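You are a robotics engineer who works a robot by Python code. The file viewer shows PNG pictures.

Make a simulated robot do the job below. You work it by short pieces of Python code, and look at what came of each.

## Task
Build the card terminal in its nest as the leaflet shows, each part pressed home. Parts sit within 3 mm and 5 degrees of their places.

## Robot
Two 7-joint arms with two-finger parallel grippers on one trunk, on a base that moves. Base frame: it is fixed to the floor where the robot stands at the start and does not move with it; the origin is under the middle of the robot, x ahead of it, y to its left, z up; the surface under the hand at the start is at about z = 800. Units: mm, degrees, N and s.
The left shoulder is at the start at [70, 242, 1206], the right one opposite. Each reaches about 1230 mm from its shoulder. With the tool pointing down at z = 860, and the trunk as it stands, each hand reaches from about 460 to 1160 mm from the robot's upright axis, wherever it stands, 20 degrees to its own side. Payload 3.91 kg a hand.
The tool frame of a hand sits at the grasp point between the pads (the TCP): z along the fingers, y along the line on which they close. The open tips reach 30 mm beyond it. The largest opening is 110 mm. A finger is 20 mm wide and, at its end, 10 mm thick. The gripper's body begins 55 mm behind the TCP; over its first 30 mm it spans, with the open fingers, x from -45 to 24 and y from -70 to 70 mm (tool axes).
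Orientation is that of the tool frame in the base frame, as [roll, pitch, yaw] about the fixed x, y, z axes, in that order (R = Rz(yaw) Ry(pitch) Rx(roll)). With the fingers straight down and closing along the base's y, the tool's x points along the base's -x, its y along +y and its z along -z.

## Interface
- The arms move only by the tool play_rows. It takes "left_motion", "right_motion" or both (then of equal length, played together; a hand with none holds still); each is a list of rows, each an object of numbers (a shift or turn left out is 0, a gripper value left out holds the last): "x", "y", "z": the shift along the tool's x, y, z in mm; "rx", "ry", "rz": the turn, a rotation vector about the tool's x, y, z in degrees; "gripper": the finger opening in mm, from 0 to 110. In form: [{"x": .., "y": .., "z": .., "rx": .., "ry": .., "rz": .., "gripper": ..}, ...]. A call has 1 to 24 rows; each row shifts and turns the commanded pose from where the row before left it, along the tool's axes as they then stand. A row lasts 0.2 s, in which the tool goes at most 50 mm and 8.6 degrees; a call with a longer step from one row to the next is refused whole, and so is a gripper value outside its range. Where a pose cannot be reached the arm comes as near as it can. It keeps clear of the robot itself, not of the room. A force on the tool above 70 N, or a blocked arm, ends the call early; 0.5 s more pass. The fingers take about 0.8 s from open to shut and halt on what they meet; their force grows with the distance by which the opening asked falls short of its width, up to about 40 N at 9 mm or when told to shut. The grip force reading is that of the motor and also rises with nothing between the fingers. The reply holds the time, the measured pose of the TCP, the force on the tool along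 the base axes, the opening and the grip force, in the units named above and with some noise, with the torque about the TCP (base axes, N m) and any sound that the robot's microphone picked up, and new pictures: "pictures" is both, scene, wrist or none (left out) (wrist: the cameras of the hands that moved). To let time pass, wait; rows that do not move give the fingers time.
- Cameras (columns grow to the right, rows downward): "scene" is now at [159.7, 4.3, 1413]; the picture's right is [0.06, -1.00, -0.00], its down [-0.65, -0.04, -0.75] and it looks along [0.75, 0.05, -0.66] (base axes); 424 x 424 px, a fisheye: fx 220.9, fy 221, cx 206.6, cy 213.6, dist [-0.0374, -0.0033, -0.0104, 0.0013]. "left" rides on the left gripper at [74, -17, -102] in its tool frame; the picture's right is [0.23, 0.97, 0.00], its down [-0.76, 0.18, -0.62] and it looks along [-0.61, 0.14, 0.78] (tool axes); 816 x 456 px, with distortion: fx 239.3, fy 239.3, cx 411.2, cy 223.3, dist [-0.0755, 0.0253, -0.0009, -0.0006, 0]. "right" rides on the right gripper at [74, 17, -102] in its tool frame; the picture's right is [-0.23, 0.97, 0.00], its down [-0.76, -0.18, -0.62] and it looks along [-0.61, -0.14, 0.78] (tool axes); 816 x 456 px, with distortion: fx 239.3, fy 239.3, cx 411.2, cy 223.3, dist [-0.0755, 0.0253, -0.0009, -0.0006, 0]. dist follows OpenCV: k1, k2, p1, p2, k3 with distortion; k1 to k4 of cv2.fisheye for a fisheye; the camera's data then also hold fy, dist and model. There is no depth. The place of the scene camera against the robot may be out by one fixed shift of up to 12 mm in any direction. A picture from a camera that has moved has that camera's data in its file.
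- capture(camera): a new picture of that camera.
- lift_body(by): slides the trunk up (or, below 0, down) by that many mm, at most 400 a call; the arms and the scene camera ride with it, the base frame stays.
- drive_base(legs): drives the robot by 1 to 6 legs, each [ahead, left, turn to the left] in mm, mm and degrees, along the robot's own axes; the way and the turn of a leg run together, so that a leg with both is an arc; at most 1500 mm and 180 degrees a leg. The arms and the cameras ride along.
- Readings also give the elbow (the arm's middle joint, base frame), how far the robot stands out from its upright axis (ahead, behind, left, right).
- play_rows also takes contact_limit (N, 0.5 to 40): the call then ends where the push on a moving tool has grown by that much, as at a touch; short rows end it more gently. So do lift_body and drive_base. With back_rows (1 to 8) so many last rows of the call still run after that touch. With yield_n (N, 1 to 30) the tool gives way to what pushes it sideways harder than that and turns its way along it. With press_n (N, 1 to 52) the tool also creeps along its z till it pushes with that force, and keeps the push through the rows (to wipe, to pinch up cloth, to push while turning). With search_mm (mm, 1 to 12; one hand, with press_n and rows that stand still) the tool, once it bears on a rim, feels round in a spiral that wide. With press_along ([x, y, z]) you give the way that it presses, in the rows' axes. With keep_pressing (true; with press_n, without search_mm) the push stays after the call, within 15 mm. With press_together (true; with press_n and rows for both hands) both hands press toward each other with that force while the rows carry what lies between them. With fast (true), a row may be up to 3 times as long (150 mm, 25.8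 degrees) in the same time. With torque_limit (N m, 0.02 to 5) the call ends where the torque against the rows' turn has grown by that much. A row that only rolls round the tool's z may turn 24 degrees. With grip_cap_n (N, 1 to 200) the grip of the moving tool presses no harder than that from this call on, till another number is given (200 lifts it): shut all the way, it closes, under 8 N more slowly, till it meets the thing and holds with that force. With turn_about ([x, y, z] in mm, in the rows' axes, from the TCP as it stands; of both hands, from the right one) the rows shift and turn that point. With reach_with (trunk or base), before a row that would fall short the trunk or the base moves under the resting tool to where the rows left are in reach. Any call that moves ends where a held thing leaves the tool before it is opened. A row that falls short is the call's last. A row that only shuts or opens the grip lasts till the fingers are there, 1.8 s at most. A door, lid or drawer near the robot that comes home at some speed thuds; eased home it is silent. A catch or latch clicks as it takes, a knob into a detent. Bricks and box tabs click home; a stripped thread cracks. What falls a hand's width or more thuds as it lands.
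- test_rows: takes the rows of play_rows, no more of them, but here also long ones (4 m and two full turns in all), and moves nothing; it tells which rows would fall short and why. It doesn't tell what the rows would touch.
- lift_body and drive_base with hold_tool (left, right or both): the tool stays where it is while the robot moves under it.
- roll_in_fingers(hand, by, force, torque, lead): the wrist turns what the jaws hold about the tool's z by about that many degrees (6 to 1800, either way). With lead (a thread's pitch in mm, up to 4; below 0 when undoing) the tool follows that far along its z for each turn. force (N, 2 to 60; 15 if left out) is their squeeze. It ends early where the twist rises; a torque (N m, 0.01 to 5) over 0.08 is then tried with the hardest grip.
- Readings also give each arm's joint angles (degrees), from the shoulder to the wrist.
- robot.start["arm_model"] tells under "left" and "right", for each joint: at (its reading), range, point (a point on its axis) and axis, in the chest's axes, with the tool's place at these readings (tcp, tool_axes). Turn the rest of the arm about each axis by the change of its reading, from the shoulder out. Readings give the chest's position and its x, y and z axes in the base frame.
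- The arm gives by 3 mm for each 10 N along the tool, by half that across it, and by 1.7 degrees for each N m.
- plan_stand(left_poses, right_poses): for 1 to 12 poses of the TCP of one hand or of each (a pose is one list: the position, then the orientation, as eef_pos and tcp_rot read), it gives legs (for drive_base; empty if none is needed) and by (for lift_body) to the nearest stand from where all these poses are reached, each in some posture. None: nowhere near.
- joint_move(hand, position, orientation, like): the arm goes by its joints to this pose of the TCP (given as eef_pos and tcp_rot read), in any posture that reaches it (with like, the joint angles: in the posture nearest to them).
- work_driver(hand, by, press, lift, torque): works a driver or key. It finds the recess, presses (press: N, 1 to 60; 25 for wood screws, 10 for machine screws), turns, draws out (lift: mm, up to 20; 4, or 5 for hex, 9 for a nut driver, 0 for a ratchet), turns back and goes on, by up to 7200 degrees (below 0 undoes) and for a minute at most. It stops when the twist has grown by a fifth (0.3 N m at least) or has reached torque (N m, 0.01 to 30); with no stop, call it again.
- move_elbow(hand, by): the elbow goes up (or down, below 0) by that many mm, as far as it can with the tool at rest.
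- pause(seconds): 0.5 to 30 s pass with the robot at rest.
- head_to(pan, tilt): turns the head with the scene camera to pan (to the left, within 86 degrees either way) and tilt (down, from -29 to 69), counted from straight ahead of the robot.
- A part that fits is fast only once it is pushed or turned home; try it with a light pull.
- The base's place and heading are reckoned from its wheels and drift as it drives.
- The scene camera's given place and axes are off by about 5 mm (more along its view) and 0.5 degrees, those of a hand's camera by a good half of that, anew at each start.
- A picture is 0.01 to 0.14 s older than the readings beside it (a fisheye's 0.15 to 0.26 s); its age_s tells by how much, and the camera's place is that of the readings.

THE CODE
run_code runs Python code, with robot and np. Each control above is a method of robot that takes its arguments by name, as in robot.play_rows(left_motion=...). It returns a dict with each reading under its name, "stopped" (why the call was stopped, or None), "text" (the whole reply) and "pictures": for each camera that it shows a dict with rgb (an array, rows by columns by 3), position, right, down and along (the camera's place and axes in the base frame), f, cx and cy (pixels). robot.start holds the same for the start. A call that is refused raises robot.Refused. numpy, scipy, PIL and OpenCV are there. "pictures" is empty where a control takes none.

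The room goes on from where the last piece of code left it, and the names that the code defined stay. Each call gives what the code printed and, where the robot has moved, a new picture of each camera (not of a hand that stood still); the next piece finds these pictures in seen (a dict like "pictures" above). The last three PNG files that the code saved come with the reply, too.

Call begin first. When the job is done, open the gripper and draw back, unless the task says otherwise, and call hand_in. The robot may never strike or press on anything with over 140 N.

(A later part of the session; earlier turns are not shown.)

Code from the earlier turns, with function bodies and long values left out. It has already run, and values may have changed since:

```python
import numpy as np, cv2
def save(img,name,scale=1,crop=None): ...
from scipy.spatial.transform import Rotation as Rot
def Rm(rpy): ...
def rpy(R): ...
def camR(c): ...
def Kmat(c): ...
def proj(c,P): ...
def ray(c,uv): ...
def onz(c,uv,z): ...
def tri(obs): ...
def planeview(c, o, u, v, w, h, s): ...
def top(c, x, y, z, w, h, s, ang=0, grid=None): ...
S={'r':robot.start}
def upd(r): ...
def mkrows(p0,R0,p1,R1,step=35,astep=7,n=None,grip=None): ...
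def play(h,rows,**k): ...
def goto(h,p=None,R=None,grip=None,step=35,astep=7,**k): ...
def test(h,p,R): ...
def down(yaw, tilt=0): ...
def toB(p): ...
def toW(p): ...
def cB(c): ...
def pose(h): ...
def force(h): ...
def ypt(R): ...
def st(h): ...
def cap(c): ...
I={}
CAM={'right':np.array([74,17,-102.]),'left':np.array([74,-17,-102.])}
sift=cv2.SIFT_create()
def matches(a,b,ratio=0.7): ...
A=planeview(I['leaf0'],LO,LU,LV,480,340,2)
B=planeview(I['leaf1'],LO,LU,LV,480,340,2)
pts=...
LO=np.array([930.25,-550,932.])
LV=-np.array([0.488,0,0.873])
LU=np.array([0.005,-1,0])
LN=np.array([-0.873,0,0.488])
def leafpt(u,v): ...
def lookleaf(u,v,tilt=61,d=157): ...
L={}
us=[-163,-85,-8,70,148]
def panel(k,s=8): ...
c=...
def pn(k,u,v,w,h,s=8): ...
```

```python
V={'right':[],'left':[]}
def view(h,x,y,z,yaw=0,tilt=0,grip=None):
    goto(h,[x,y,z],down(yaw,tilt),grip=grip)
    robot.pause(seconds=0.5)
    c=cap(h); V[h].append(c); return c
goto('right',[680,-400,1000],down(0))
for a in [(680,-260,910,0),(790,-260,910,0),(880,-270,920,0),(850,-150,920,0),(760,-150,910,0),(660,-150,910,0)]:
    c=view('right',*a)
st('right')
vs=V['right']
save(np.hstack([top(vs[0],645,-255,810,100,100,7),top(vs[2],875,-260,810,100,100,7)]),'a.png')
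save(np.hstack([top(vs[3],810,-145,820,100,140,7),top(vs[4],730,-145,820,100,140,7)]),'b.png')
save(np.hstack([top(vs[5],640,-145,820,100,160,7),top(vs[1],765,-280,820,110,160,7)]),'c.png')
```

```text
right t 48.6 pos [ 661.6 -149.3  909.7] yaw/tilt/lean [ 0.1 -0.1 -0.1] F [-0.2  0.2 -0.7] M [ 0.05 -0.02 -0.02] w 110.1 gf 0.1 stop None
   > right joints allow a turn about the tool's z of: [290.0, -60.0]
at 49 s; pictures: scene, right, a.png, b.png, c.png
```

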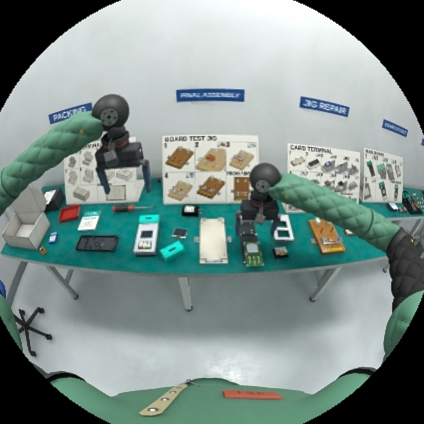

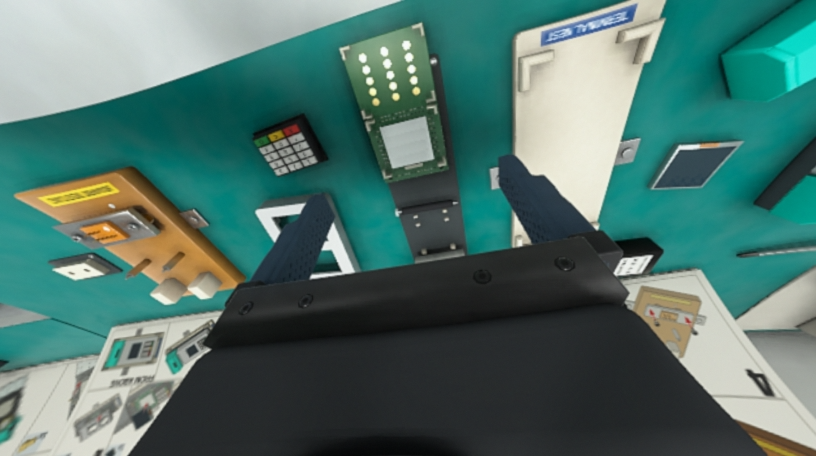

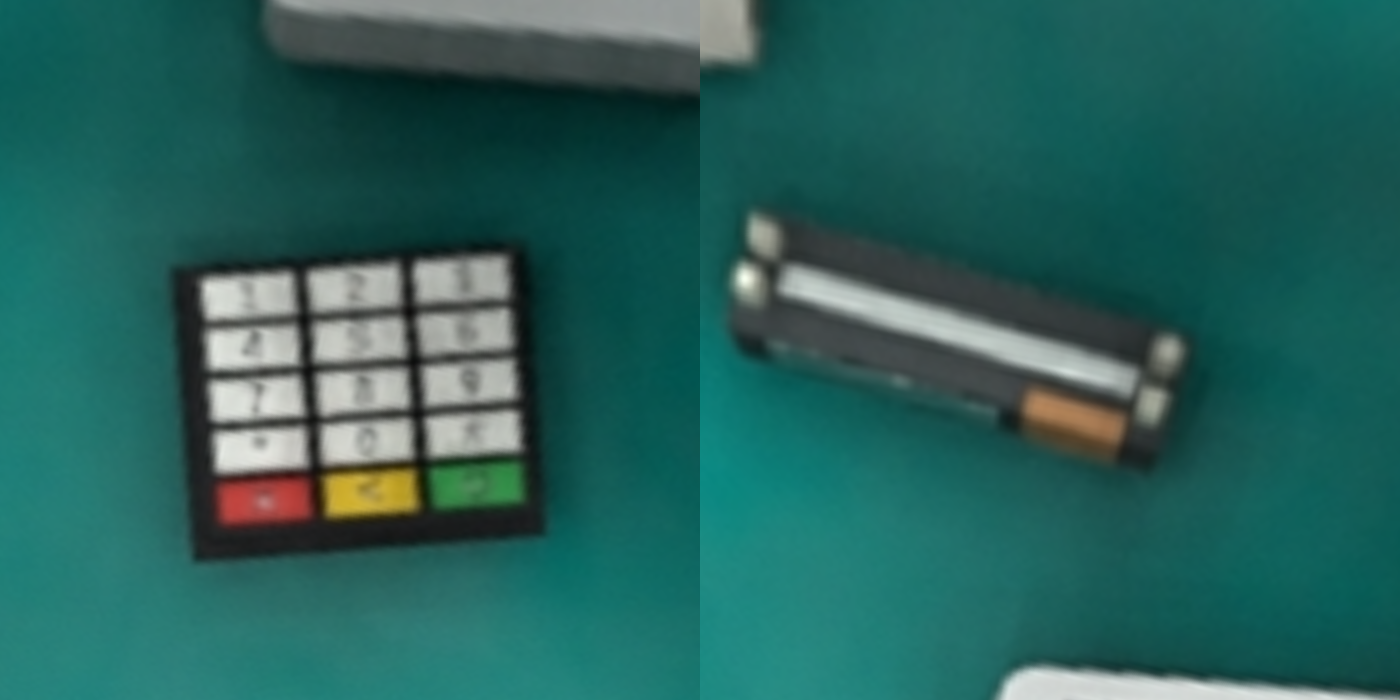

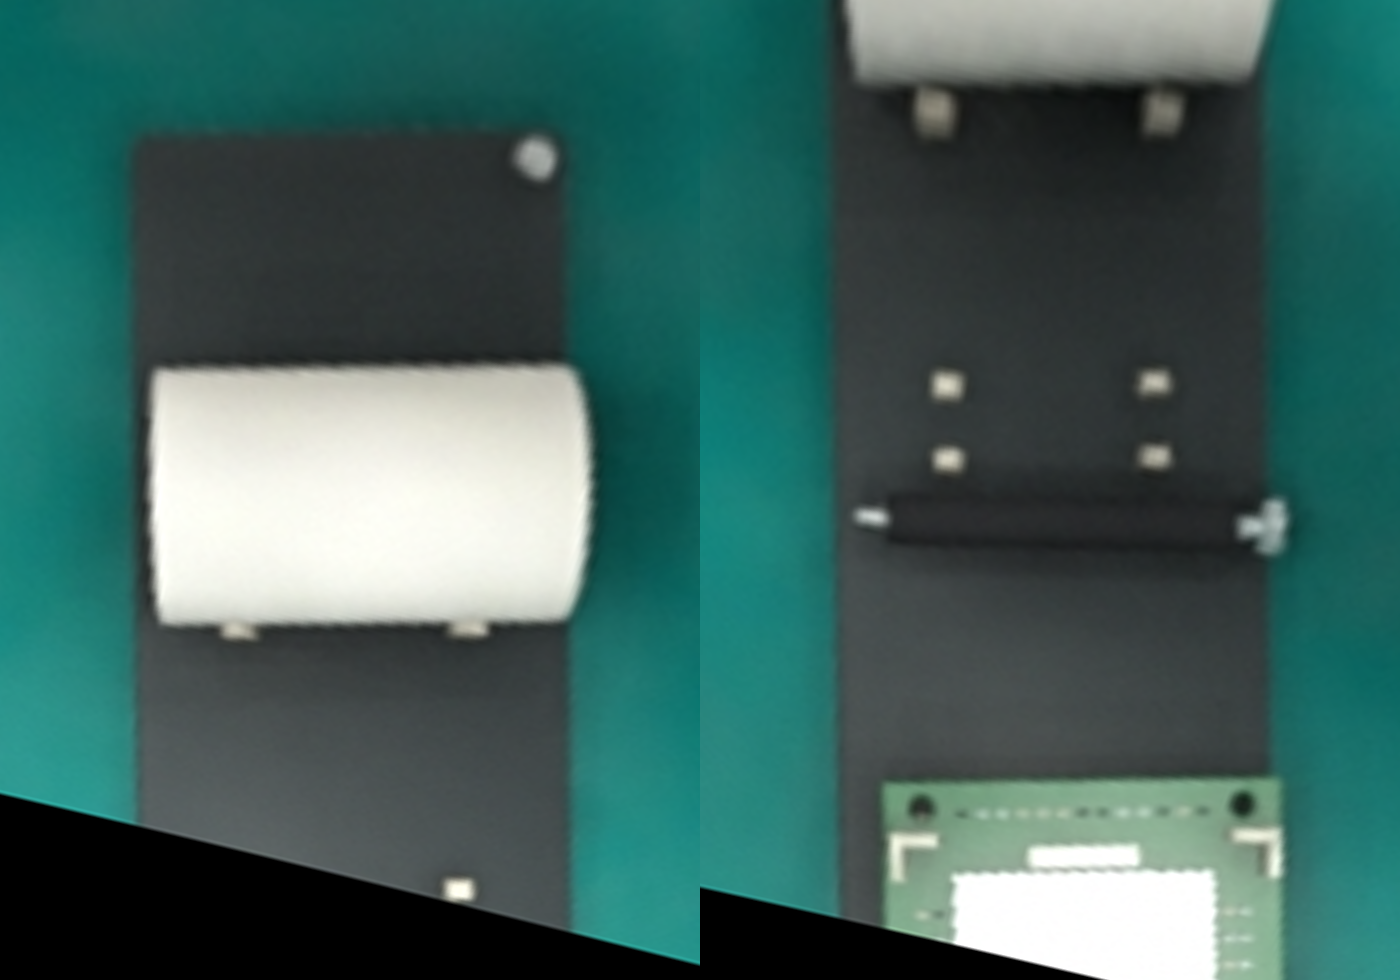

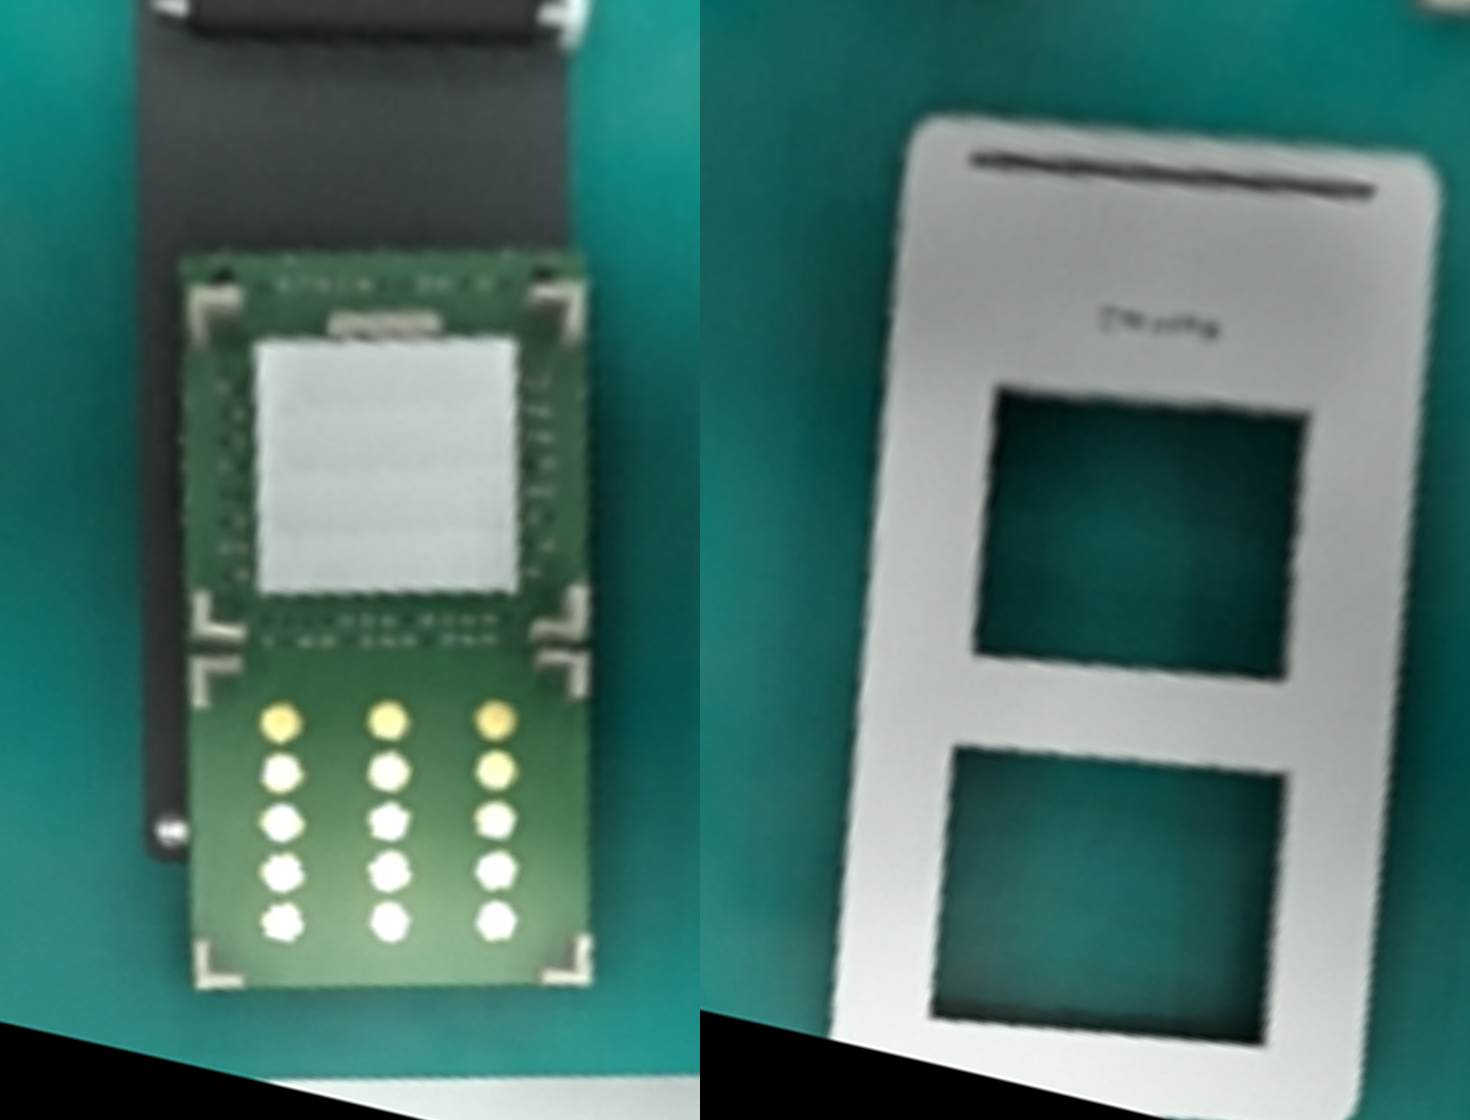

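```python
def viewat(h,tx,ty,z,yaw=0,tilt=0,off=25,side=0,tz=810):
    # put the target under the tool axis, 'off' mm toward the camera side
    R=down(yaw,tilt); zc=R[:,2]; d=(z-tz)/-zc[2]
    p=np.array([tx,ty,tz])-zc*d-R[:,0]*off+R[:,1]*side
    p=p+zc*((z-p[2])/zc[2])
    return view(h,*p,yaw,tilt)
n0=len(V['right'])
for a in [(895,45,0),(895,0,20),(930,0,-15),(895,-45,0),(895,-90,0),(895,-90,30),(960,-90,0),(895,-135,0),(895,-180,0),(900,-180,20)]:
    c=viewat('right',615,-150,*a); st('right')
ims=[top(c,630,-150,810,130,130,2.6) for c in V['right'][n0:]]
save(np.vstack([np.hstack(ims[:5]),np.hstack(ims[5:])]),'a.png')
```

```text
right t 50.9 pos [ 631.1 -133.1  895.2] yaw/tilt/lean [44.7 -0.   0.1] F [-0.1  0.6 -0.4] M [-0.02 -0.01 -0.01] w 110.1 gf 0.0 stop None
   > right joints allow a turn about the tool's z of: [330.0, -20.0]
right t 53.1 pos [ 610.8 -149.2  894.1] yaw/tilt/lean [ 0.2 20.1  0. ] F [0.6 0.7 0.3] M [-0.03  0.01 -0.04] w 110.1 gf 0.0 stop None
   > right joints allow a turn about the tool's z of: [300.0, -80.0]
right t 55.2 pos [ 673.  -150.3  931. ] yaw/tilt/lean [  0.2 -15.2   0.4] F [-0.1  0.6 -0.7] M [-0.01 -0.    0.02] w 110.1 gf 0.1 stop None
   > right joints allow a turn about the tool's z of: [280.0, -50.0]
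right t 57.5 pos [ 633.3 -167.3  894.5] yaw/tilt/lean [-45.1   0.4  -0.1] F [ 0.1  0.  -1. ] M [ 0.02 -0.01  0.01] w 110.1 gf 0.1 stop None
   > right joints allow a turn about the tool's z of: [240.0, -110.0]
right t 59.9 pos [ 615.  -175.4  896.1] yaw/tilt/lean [-89.9   0.1   0.1] F [-0.3 -0.1  0.3] M [-0.01 -0.    0.01] w 110.1 gf 0.2 stop None
   > right joints allow a turn about the tool's z of: [200.0, -150.0]
right t 62.0 pos [ 615.1 -131.2  894.7] yaw/tilt/lean [-89.8  30.   -0.2] F [ 0.   1.5 -0.7] M [-0.02  0.01 -0.01] w 110.1 gf 0.0 stop None
   > right joints allow a turn about the tool's z of: [170.0, -170.0]
right t 64.0 pos [ 613.3 -173.4  960.4] yaw/tilt/lean [-90.   -0.1  -0.1] F [ 0.5 -0.2 -0.4] M [-0.    0.02 -0.01] w 110.1 gf 0.1 stop None
   > right joints allow a turn about the tool's z of: [190.0, -150.0]
right t 66.3 pos [ 598.9 -168.4  894.2] yaw/tilt/lean [-135.2   -0.1    0.2] F [ 0.1 -0.4  0.2] M [0.02 0.02 0.01] w 110.1 gf 0.1 stop None
   > right joints allow a turn about the tool's z of: [140.0, -200.0]
right t 68.6 pos [ 590.9 -149.1  893.9] yaw/tilt/lean [-179.9   -0.1   -0.1] F [-0.2 -0.2  0.3] M [ 0.03 -0.03  0.01] w 110.1 gf 0.1 stop None
   > right joints allow a turn about the tool's z of: [100.0, -250.0]
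right t 70.7 pos [ 620.4 -153.   899.5] yaw/tilt/lean [180.   20.1   0.1] F [ 0.1 -0.4  0.4] M [ 0.03 -0.   -0.03] w 110.1 gf 0.0 stop None
   > right joints allow a turn about the tool's z of: [100.0, -240.0]
at 71 s; pictures: scene, right, a.png
```

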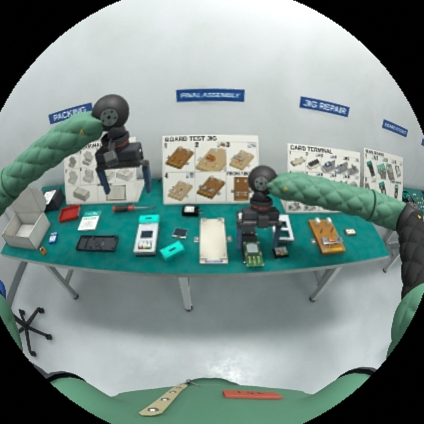

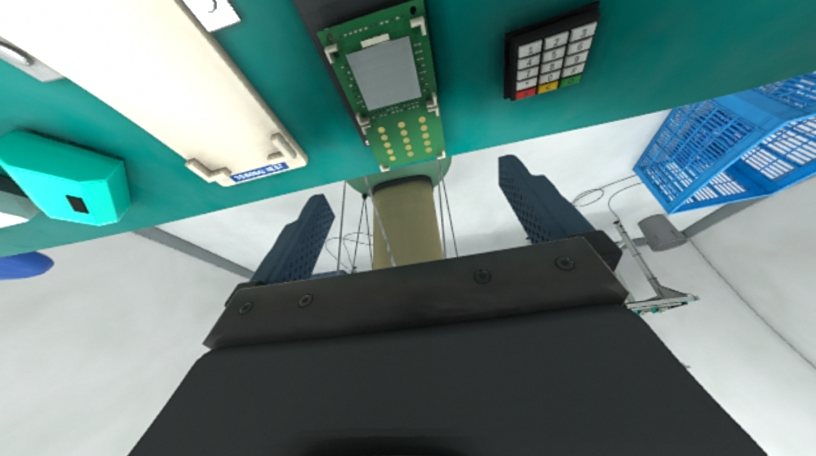

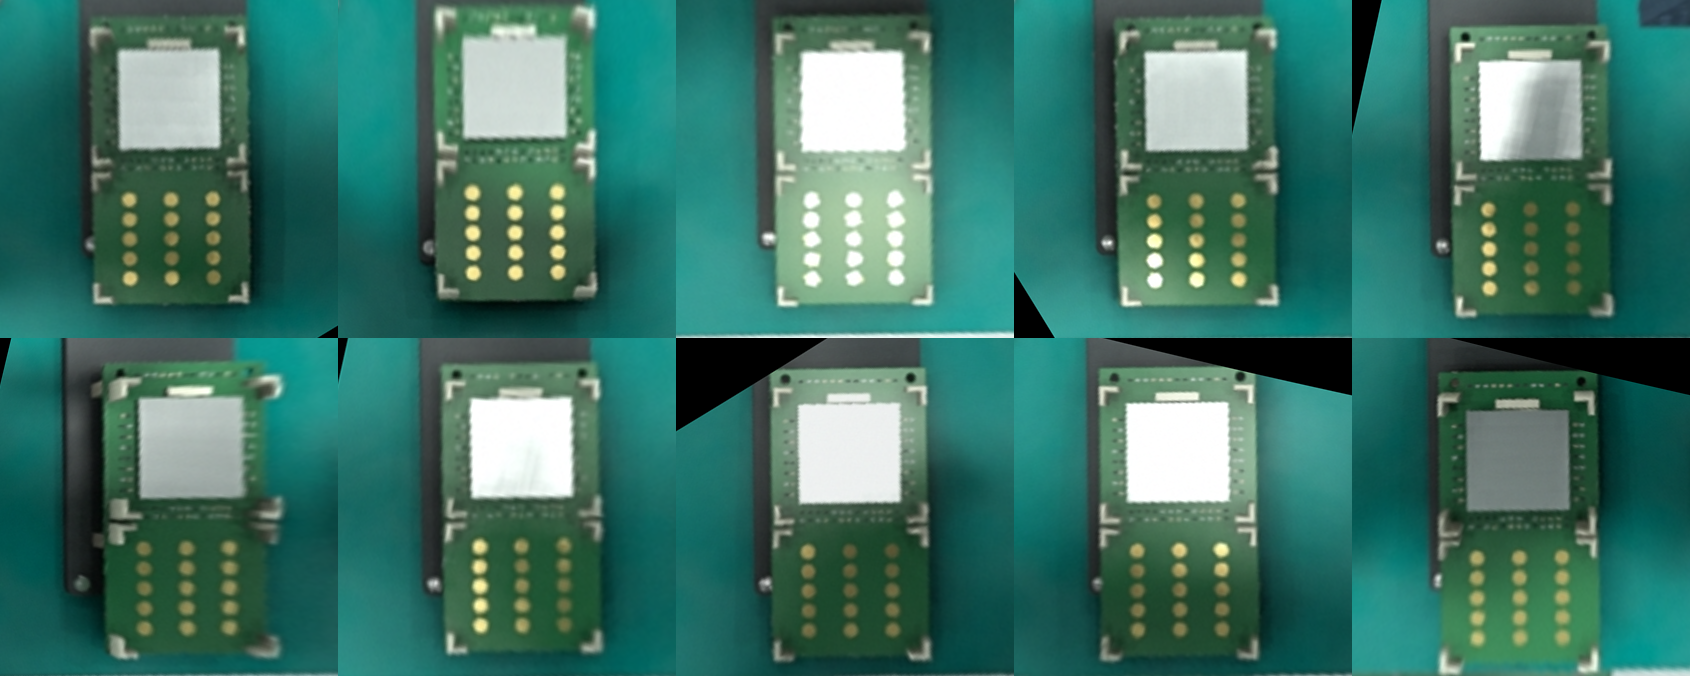

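```python
from scipy.optimize import least_squares
for c in V['right'][n0:]:
    print(np.round(c['tR'].T@(c['position']-c['tp']),2), np.round(Rot.from_matrix(c['tR'].T@camR(c)).as_rotvec(degrees=True),2))
def findpads(c,z=813,cx=606,cy=-151):
    s=6; im=top(c,cx,cy,z,70,70,s).astype(np.float32)
    g=im[...,0]; g=np.log(g+10); g=cv2.GaussianBlur(g,(0,0),1.2*s)-cv2.GaussianBlur(g,(0,0),3*s)
    # grid template
    T=np.zeros((40*s,46*s),np.float32)
    gp=[(23*s+int(round(j*16*s)),20*s+int(round(i*7.5*s))) for i in range(-2,3) for j in (-1,0,1)]
    for q in gp: cv2.circle(T,q,int(2.7*s),1,-1)
    m=cv2.matchTemplate(g,cv2.GaussianBlur(T,(0,0),s),cv2.TM_CCOEFF_NORMED); _,mx,_,loc=cv2.minMaxLoc(m)
    out=[]
    for q in gp:
        x,y=q[0]+loc[0],q[1]+loc[1]
        for it in range(4):
            yy,xx=np.mgrid[0:im.shape[0],0:im.shape[1]]; mk=(xx-x)**2+(yy-y)**2<(3.7*s)**2
            v=im[...,0][mk]; lo,hi=np.percentile(v,[10,85]); w=np.clip((v-lo)/(hi-lo)*2-0.5,0,1)
            x,y=(xx[mk]*w).sum()/w.sum(),(yy[mk]*w).sum()/w.sum()
        out.append([cx-(y-im.shape[0]/2)/s,cy-(x-im.shape[1]/2)/s,z])
    return proj(c,np.array(out)),mx
obsR=[]
for c in V['right'][n0:]+[V['right'][5],V['right'][0]]:
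    uv,mx=findpads(c); print(round(mx,2),end=' ')
    if mx>0.5: obsR.append((c,uv))
G=np.array([[-i,-j] for i in range(-2,3) for j in (-1,0,1)],float)
def corr(c,he):
    d=dict(c); Rc=camR(c)
    d['position']=c['position']+Rc@he[:3]; R2=Rc@Rot.from_rotvec(he[3:6],degrees=True).as_matrix()
    d['right'],d['down'],d['along']=R2.T
    return d
def padpts(b):
    a=np.radians(b[3]); g=G*b[4:6]; return np.c_[b[0]+g[:,0]*np.cos(a)-g[:,1]*np.sin(a),b[1]+g[:,0]*np.sin(a)+g[:,1]*np.cos(a),np.full(15,b[2])]
def fitHE(obs):
    n=len(obs)
    def res(x):
        out=[]
        for i,(c,uv) in enumerate(obs):
            e=x[12+6*i:18+6*i]
            out.append(((proj(corr(corr(c,x[:6]),e),padpts(x[6:12]))-uv)/0.25).ravel()); out.append(e/np.array([.3,.3,.3,.08,.08,.08]))
        out.append(x[:6]/np.array([3,3,3,.3,.3,.3]))
        return np.concatenate(out)
    r=least_squares(res,np.r_[np.zeros(6),606,-151,813,0,7.5,16,np.zeros(6*n)],loss='soft_l1')
    cov=np.linalg.inv(r.jac.T@r.jac)
    print('\nHE',np.round(r.x[:6],2),'+-',np.round(np.sqrt(np.diag(cov))[:6],2)); print('board',np.round(r.x[6:12],2),np.round(np.sqrt(np.diag(cov))[6:12],2),'rms',np.sqrt(np.mean(r.fun**2)))
    print(np.round(r.x[12:].reshape(-1,6),2))
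    return r.x
xR=fitHE(obsR)
```

```text
[  72.95   18.46 -101.37] [-27.21 -34.6   98.67]
[  72.81   16.97 -104.06] [-27.55 -34.39  98.66]
[  72.48   17.69 -104.12] [-27.33 -34.71  98.7 ]
[  72.11   17.64 -102.54] [-27.45 -34.6   98.74]
[  73.17   17.26 -102.4 ] [-27.33 -34.5   98.67]
[  76.08   17.15 -103.8 ] [-27.53 -34.38  98.84]
[  72.47   18.92 -102.11] [-27.66 -34.49  98.77]
[  74.18   17.4  -103.31] [-27.49 -34.74  98.7 ]
[  73.29   16.46 -104.9 ] [-27.55 -34.48  98.75]
[  72.37   16.09 -103.77] [-27.33 -34.46  98.74]
0.95 0.97 0.95 0.96 0.96 0.96 0.96 0.97 0.97 0.96 0.93 code12:18: RuntimeWarning: invalid value encountered in divide
  v=im[...,0][mk]; lo,hi=np.percentile(v,[10,85]); w=np.clip((v-lo)/(hi-lo)*2-0.5,0,1)
Traceback (most recent call last):
  File "code12", line 24, in <module>
    uv,mx=findpads(c); print(round(mx,2),end=' ')
          ~~~~~~~~^^^
  File "code12", line 18, in findpads
    v=im[...,0][mk]; lo,hi=np.percentile(v,[10,85]); w=np.clip((v-lo)/(hi-lo)*2-0.5,0,1)
                           ~~~~~~~~~~~~~^^^^^^^^^^^
IndexError: index -1 is out of bounds for axis 0 with size 0
at 71 s; pictures: none, as the robot has not moved
```

```python
G=np.array([[-i,-j] for i in range(-2,3) for j in (-1,0,1)],float)
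def corr(c,he):
    d=dict(c); Rc=camR(c)
    d['position']=c['position']+Rc@he[:3]; R2=Rc@Rot.from_rotvec(he[3:6],degrees=True).as_matrix()
    d['right'],d['down'],d['along']=R2.T
    return d
def padpts(b):
    a=np.radians(b[3]); g=G*b[4:6]; return np.c_[b[0]+g[:,0]*np.cos(a)-g[:,1]*np.sin(a),b[1]+g[:,0]*np.sin(a)+g[:,1]*np.cos(a),np.full(15,b[2])]
def fitHE(obs,sp=.3,sr=.08):
    n=len(obs)
    def res(x):
        out=[]
        for i,(c,uv) in enumerate(obs):
            e=x[12+6*i:18+6*i]
            out.append(((proj(corr(corr(c,x[:6]),e),padpts(x[6:12]))-uv)/0.25).ravel()); out.append(e/np.array([sp]*3+[sr]*3))
        out.append(x[:6]/np.array([3,3,3,.3,.3,.3]))
        return np.concatenate(out)
    r=least_squares(res,np.r_[np.zeros(6),606,-151,813,0,7.5,16,np.zeros(6*n)],loss='soft_l1')
    cov=np.linalg.inv(r.jac.T@r.jac)
    print('\nHE',np.round(r.x[:6],2),'+-',np.round(np.sqrt(np.diag(cov))[:6],2)); print('board',np.round(r.x[6:12],2),np.round(np.sqrt(np.diag(cov))[6:12],2),'rms',np.sqrt(np.mean(r.fun**2)))
    print(np.round(r.x[12:].reshape(-1,6),2))
    return r.x
xR=fitHE(obsR)
# noise of readings at rest
A=[];B=[]
for i in range(12):
    c=cap('right'); A.append(np.r_[c['tp'],ypt(c['tR'])%360]); B.append(np.r_[c['position'],c['along']*57.3])
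print(np.std(A,0),np.std(B,0)); print(np.round(np.array(A)[:4],2)); print(np.round(np.array(B)[:4],2))
print(c['tR'].T@(np.mean(B,0)[:3]-np.mean(A,0)[:3]))
```

```text
HE [ 0.78  0.3  -1.96  0.47  0.06 -0.12] +- [0.69 1.31 1.99 0.2  0.24 0.24]
board [ 601.21 -151.16  813.48    0.77    7.49   15.96] [0.24 0.19 0.77 0.3  0.08 0.17] rms 0.45024684630787276
[[ 0.01  0.64  0.04 -0.11 -0.    0.01]
 [ 0.07 -0.11  0.06  0.02  0.02  0.  ]
 [ 0.23 -0.06  0.03  0.01  0.06  0.03]
 [-0.12 -0.41 -0.27  0.15 -0.03 -0.02]
 [ 0.02  0.15  0.11 -0.04 -0.    0.01]
 [ 0.11  0.18  0.03 -0.07  0.03  0.  ]
 [-0.26 -0.28 -0.11  0.17 -0.1  -0.02]
 [ 0.04  0.09  0.03 -0.02  0.01  0.  ]
 [ 0.6  -0.05  0.11  0.01  0.1   0.03]
 [-0.1  -0.4  -0.06  0.08 -0.02 -0.01]
 [-0.67  0.42 -0.05 -0.05 -0.07 -0.07]]
[0. 0. 0. 0. 0. 0.] [0. 0. 0. 0. 0. 0.]
[[ 620.43 -152.96  899.5   180.     20.1     0.1 ]
 [ 620.43 -152.96  899.5   180.     20.1     0.1 ]
 [ 620.43 -152.96  899.5   180.     20.1     0.1 ]
 [ 620.43 -152.96  899.5   180.     20.1     0.1 ]]
[[ 724.06 -168.87  972.1   -48.02    8.02  -30.22]
 [ 724.06 -168.87  972.1   -48.02    8.02  -30.22]
 [ 724.06 -168.87  972.1   -48.02    8.02  -30.22]
 [ 724.06 -168.87  972.1   -48.02    8.02  -30.22]]
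[  72.3722587    16.08978064 -103.76509591]
at 71 s; pictures: none, as the robot has not moved
```

```python
r=robot.capture(camera='right'); print(r.keys(), r['text'])
A=[];B=[];Q=[]
for i in range(8):
    upd(robot.pause(seconds=0.5)); c=cap('right'); A.append(c['tR'].T@(c['position']-c['tp'])); Q.append(Rot.from_matrix(c['tR'].T@camR(c)).as_rotvec(degrees=True))
    print(np.round(c['tp'],2),np.round(ypt(c['tR']),2),np.round(c['position'],2),np.round(A[-1],2),np.round(Q[-1],2))
print(np.mean(A,0),np.mean(Q,0))
```

```text
dict_keys(['stopped', 'text', 'taken', 'pictures']) taken
[ 620.43 -152.96  899.6 ] [180.  20.  -0.] [ 724.06 -168.87  972.2 ] [  72.55   15.91 -103.67] [-27.48 -34.44  98.76]
[ 620.43 -152.96  899.6 ] [180.  20.  -0.] [ 724.06 -168.87  972.2 ] [  72.55   15.91 -103.67] [-27.48 -34.44  98.76]
[ 620.34 -152.92  899.6 ] [180.  20.  -0.] [ 724.06 -168.87  972.2 ] [  72.64   15.95 -103.7 ] [-27.48 -34.44  98.76]
[ 620.43 -152.96  899.6 ] [180.  20.  -0.] [ 724.06 -168.87  972.2 ] [  72.55   15.91 -103.67] [-27.48 -34.44  98.76]
[ 620.43 -152.96  899.6 ] [180.  20.  -0.] [ 724.06 -168.87  972.2 ] [  72.55   15.91 -103.67] [-27.48 -34.44  98.76]
[ 620.43 -152.96  899.6 ] [180.  20.  -0.] [ 724.06 -168.87  972.2 ] [  72.55   15.91 -103.67] [-27.48 -34.44  98.76]
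[ 620.43 -152.96  899.6 ] [180.  20.  -0.] [ 724.06 -168.87  972.2 ] [  72.55   15.91 -103.67] [-27.48 -34.44  98.76]
[ 620.43 -152.96  899.6 ] [180.  20.  -0.] [ 724.06 -168.87  972.2 ] [  72.55   15.91 -103.67] [-27.48 -34.44  98.76]
[  72.56398992   15.91383563 -103.67043869] [-27.48013509 -34.44381205  98.75752996]
at 75 s; pictures: scene
```

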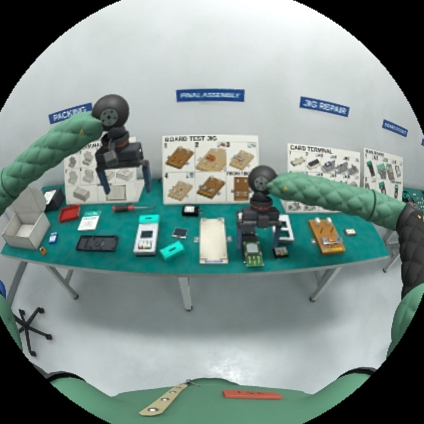

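```python
goto('right',[640,-150,930],down(-90)); 
def rec(h):
    c=cap(h); return c
A=[];Q=[]
c0=rec('right')
seq=[dict(x=5)]*3+[dict(x=-5)]*3+[dict(y=0.5)]*3+[dict(y=-1.5)]+[dict(z=5),dict(z=-5),dict(),dict(),dict(rz=3),dict(rz=-3)]
for row in seq:
    play('right',[dict(row) or dict(x=0)]); c=rec('right')
    A.append(c['tR'].T@(c['position']-c['tp'])); Q.append(Rot.from_matrix(c['tR'].T@camR(c)).as_rotvec(degrees=True))
    print(row,S['r']['time'],'read',np.round(c0['tR'].T@(c['tp']-c0['tp']),2),'cam',np.round(c0['tR'].T@(c['position']-c0['position']),2),np.round(Rot.from_matrix(camR(c)@camR(c0).T).as_rotvec(degrees=True),2),np.round(A[-1],2),np.round(Q[-1],2))
print(np.mean(A,0),np.mean(Q,0))
```

```text
{'x': 5} 79.6 read [ 3.74  0.95 -1.71] cam [ 4.12  1.56 -1.02] [ 0.    0.03 -0.14] [  74.26   16.87 -102.45] [-27.61 -34.5   98.77]
{'x': 5} 80.1 read [10.02 -0.01 -0.13] cam [ 9.16  1.13 -1.33] [-0.02 -0.01 -0.22] [  72.87   17.26 -104.48] [-27.58 -34.41  98.78]
{'x': 5} 80.7 read [16.6   0.26 -1.76] cam [15.    1.84 -0.06] [ 0.05 -0.08 -0.15] [  72.13   17.71 -101.58] [-27.57 -34.28  98.75]
{'x': -5} 81.5 read [ 9.38 -0.31 -1.43] cam [ 8.81  1.19 -1.03] [ 0.04 -0.13 -0.22] [  73.34   17.62 -102.75] [-27.7  -34.34  98.82]
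{'x': -5} 82.2 read [ 3.12 -0.33 -1.61] cam [ 5.56  2.01 -1.52] [ 0.    0.01 -0.11] [  76.33   18.76 -103.03] [-27.56 -34.56  98.72]
{'x': -5} 82.7 read [-0.75  0.65 -1.7 ] cam [-0.74  0.65 -0.2 ] [ 0.02 -0.04 -0.24] [  73.91   16.31 -101.62] [-27.57 -34.52  98.77]
{'y': 0.5} 83.4 read [-1.18  0.89 -1.3 ] cam [-1.14  0.8   0.2 ] [ 0.01 -0.03 -0.23] [  73.95   16.04 -101.64] [-27.64 -34.45  98.79]
{'y': 0.5} 83.7 read [-1.    1.19 -1.5 ] cam [-0.16  2.02 -0.7 ] [-0.02 -0.02 -0.16] [  74.74   16.95 -102.35] [-27.68 -34.46  98.71]
{'y': 0.5} 84.1 read [-0.51  2.3  -1.3 ] cam [ 0.24  2.09 -0.9 ] [ 0.03 -0.   -0.25] [  74.66   15.92 -102.74] [-27.6  -34.46  98.8 ]
{'y': -1.5} 84.8 read [-0.46 -0.21 -1.1 ] cam [-0.3   0.63 -1.3 ] [-0.01  0.03 -0.27] [  74.07   16.96 -103.35] [-27.61 -34.53  98.8 ]
{'z': 5} 85.5 read [-1.65  1.22  3.8 ] cam [0.3  0.58 4.2 ] [-0.02  0.14 -0.24] [  75.85   15.47 -102.74] [-27.55 -34.61  98.73]
{'z': -5} 85.9 read [-1.21 -0.01  0.2 ] cam [-1.15  0.35  0.2 ] [ 0.15 -0.05 -0.24] [  73.97   16.66 -103.12] [-27.46 -34.42  98.79]
{} 86.2 read [-1.3  -0.05  0.5 ] cam [-1.19  0.44  0.5 ] [ 0.14 -0.01 -0.25] [  74.01   16.79 -103.12] [-27.44 -34.46  98.78]
{} 86.5 read [-1.3  -0.05  0.6 ] cam [-1.19  0.44  0.6 ] [ 0.13 -0.   -0.25] [  74.01   16.61 -103.15] [-27.51 -34.39  98.81]
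{'rz': 3} 87.2 read [-1.74  0.19  0.51] cam [-1.33  4.56 -0.1 ] [-0.06  0.1  -3.16] [  75.16   16.74 -103.85] [-27.47 -34.59  98.64]
{'rz': -3} 87.7 read [-1.17 -0.1  -0.4 ] cam [-0.77  1.19 -0.9 ] [-0.03 -0.06 -0.44] [  74.01   17.32 -103.88] [-27.46 -34.39  98.79]
[  74.20560326   16.87339355 -102.86620359] [-27.56357757 -34.46031926  98.76654556]
at 88 s; pictures: scene, right
```

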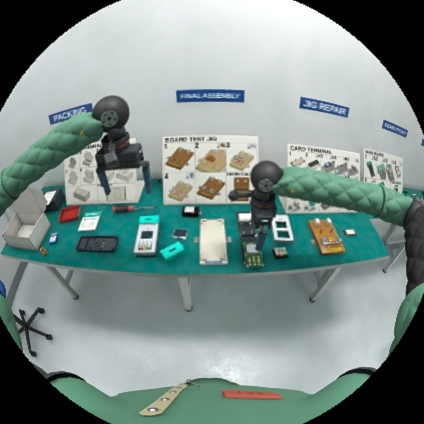

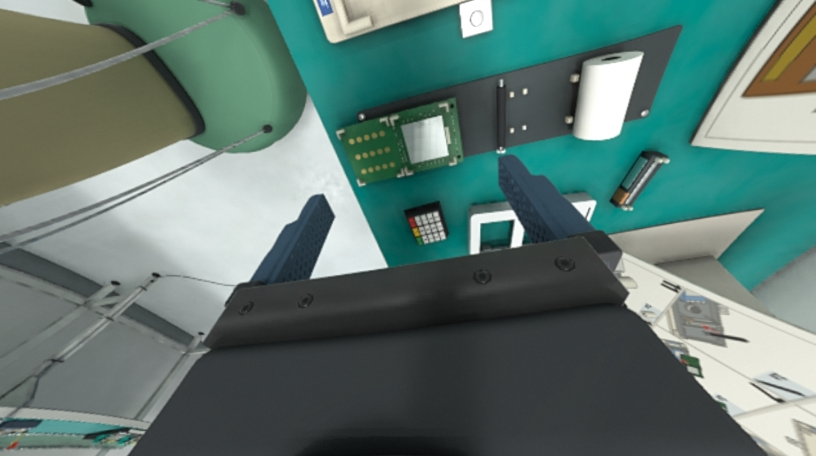

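```python
CMD={h:pose(h) for h in ['left','right']}
LOG={'left':[],'right':[]}
def integ(p,R,rows):
    p=p.copy();R=R.copy()
    for w in rows:
        p=p+R@np.array([w.get('x',0),w.get('y',0),w.get('z',0)],float)
        R=R@Rot.from_rotvec([w.get('rx',0),w.get('ry',0),w.get('rz',0)],degrees=True).as_matrix()
    return p,R
def play(h,rows,**k):
    r=None
    for i in range(0,len(rows),24):
        r=upd(robot.play_rows(**{h+'_motion':rows[i:i+24]},**k))
        CMD[h]=integ(*CMD[h],rows[i:i+24])
        p,R=pose(h); e=p-CMD[h][0]; er=Rot.from_matrix(R@CMD[h][1].T).as_rotvec(degrees=True)
        if r['stopped'] or 'press_n' in k or 'yield_n' in k or np.linalg.norm(e)>6:
            if r['stopped']: print('STOPPED:',r['stopped'])
            elif 'press_n' not in k: print('off by',np.round(e,1))
            if 'yield_n' in k or 'search_mm' in k or np.linalg.norm(er)>2: CMD[h]=(p,R)
            else:
                # only along the way of the rows
                d=CMD[h][1][:,2]
                lat=e-d*(e@d)
                CMD[h]=(CMD[h][0]+d*(e@d),CMD[h][1]) if np.linalg.norm(lat)<2.5 else (p,CMD[h][1])
            if r['stopped']: break
        else: LOG[h].append(np.r_[CMD[h][0],e,er])
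    return r
def goto(h,p=None,R=None,grip=None,step=35,astep=7,**k):
    p0,R0=CMD[h]
    return play(h,mkrows(p0,R0,p0 if p is None else p,R0 if R is None else R,step,astep,grip=grip),**k)
def cap(c):
    r=robot.capture(camera=c); d=cB(r['pictures'][c]); d['hand']=c
    if c!='scene': d['tp'],d['tR']=pose(c); d['cp'],d['cR']=CMD[c]
    return d
def view(h,x,y,z,yaw=0,tilt=0,grip=None):
    goto(h,[x,y,z],down(yaw,tilt),grip=grip)
    upd(robot.pause(seconds=0.5))
    c=cap(h); V[h].append(c); return c
goto('right',[640,-420,1020],down(0))
goto('left',[640,450,1000],down(0))
for a in [(700,450,890,0),(720,690,900,0),(650,690,900,0),(780,120,900,0),(680,120,900,0),(670,-5,890,0),(800,-5,890,0)]:
    if a[1]==120 and V['left'][-1]['tp'][1]>200: goto('left',[700,300,930])
    c=view('left',*a)
st('left')
vs=V['left']
save(np.vstack([top(vs[0],672,450,808,220,110,7),np.hstack([top(vs[1],685,710,808,110,90,7),top(vs[2],605,735,808,110,90,7)])]),'a.png')
save(np.hstack([top(vs[3],745,110,808,100,110,7),top(vs[4],640,125,825,110,110,7)]),'b.png')
save(np.hstack([top(vs[5],640,-10,810,120,120,6),top(vs[6],770,-10,810,120,120,6)]),'c.png')
print(np.round(np.array(LOG['left']),2))
```

```text
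left t 110.8 pos [802.4  -5.1 887.8] yaw/tilt/lean [ 0.  -0.   0.2] F [ 0.2 -0.3 -0.2] M [ 0.01 -0.03  0.01] w 110.1 gf 0.1 stop None
[[ 640.    450.   1000.      0.65   -0.83    2.1     0.2    -0.     -0.2 ]
 [ 700.    450.    890.      0.25   -1.73    0.8     0.2     0.1    -0.1 ]
 [ 720.    690.    900.      0.66    0.08   -1.4     0.1    -0.     -0.2 ]
 [ 650.    690.    900.      2.36   -1.98    1.1     0.2    -0.2    -0.2 ]
 [ 700.    300.    930.      2.01   -1.22   -0.1     0.2    -0.     -0.2 ]
 [ 780.    120.    900.      2.87   -0.93   -3.3     0.3     0.2    -0.1 ]
 [ 680.    120.    900.      2.06   -1.48   -0.7     0.1    -0.2    -0.1 ]
 [ 670.     -5.    890.      2.55    0.16    0.      0.2     0.      0.  ]
 [ 800.     -5.    890.      2.37    0.23   -2.      0.2     0.1    -0.  ]]
at 111 s; pictures: scene, right, left, a.png, b.png, c.png
```

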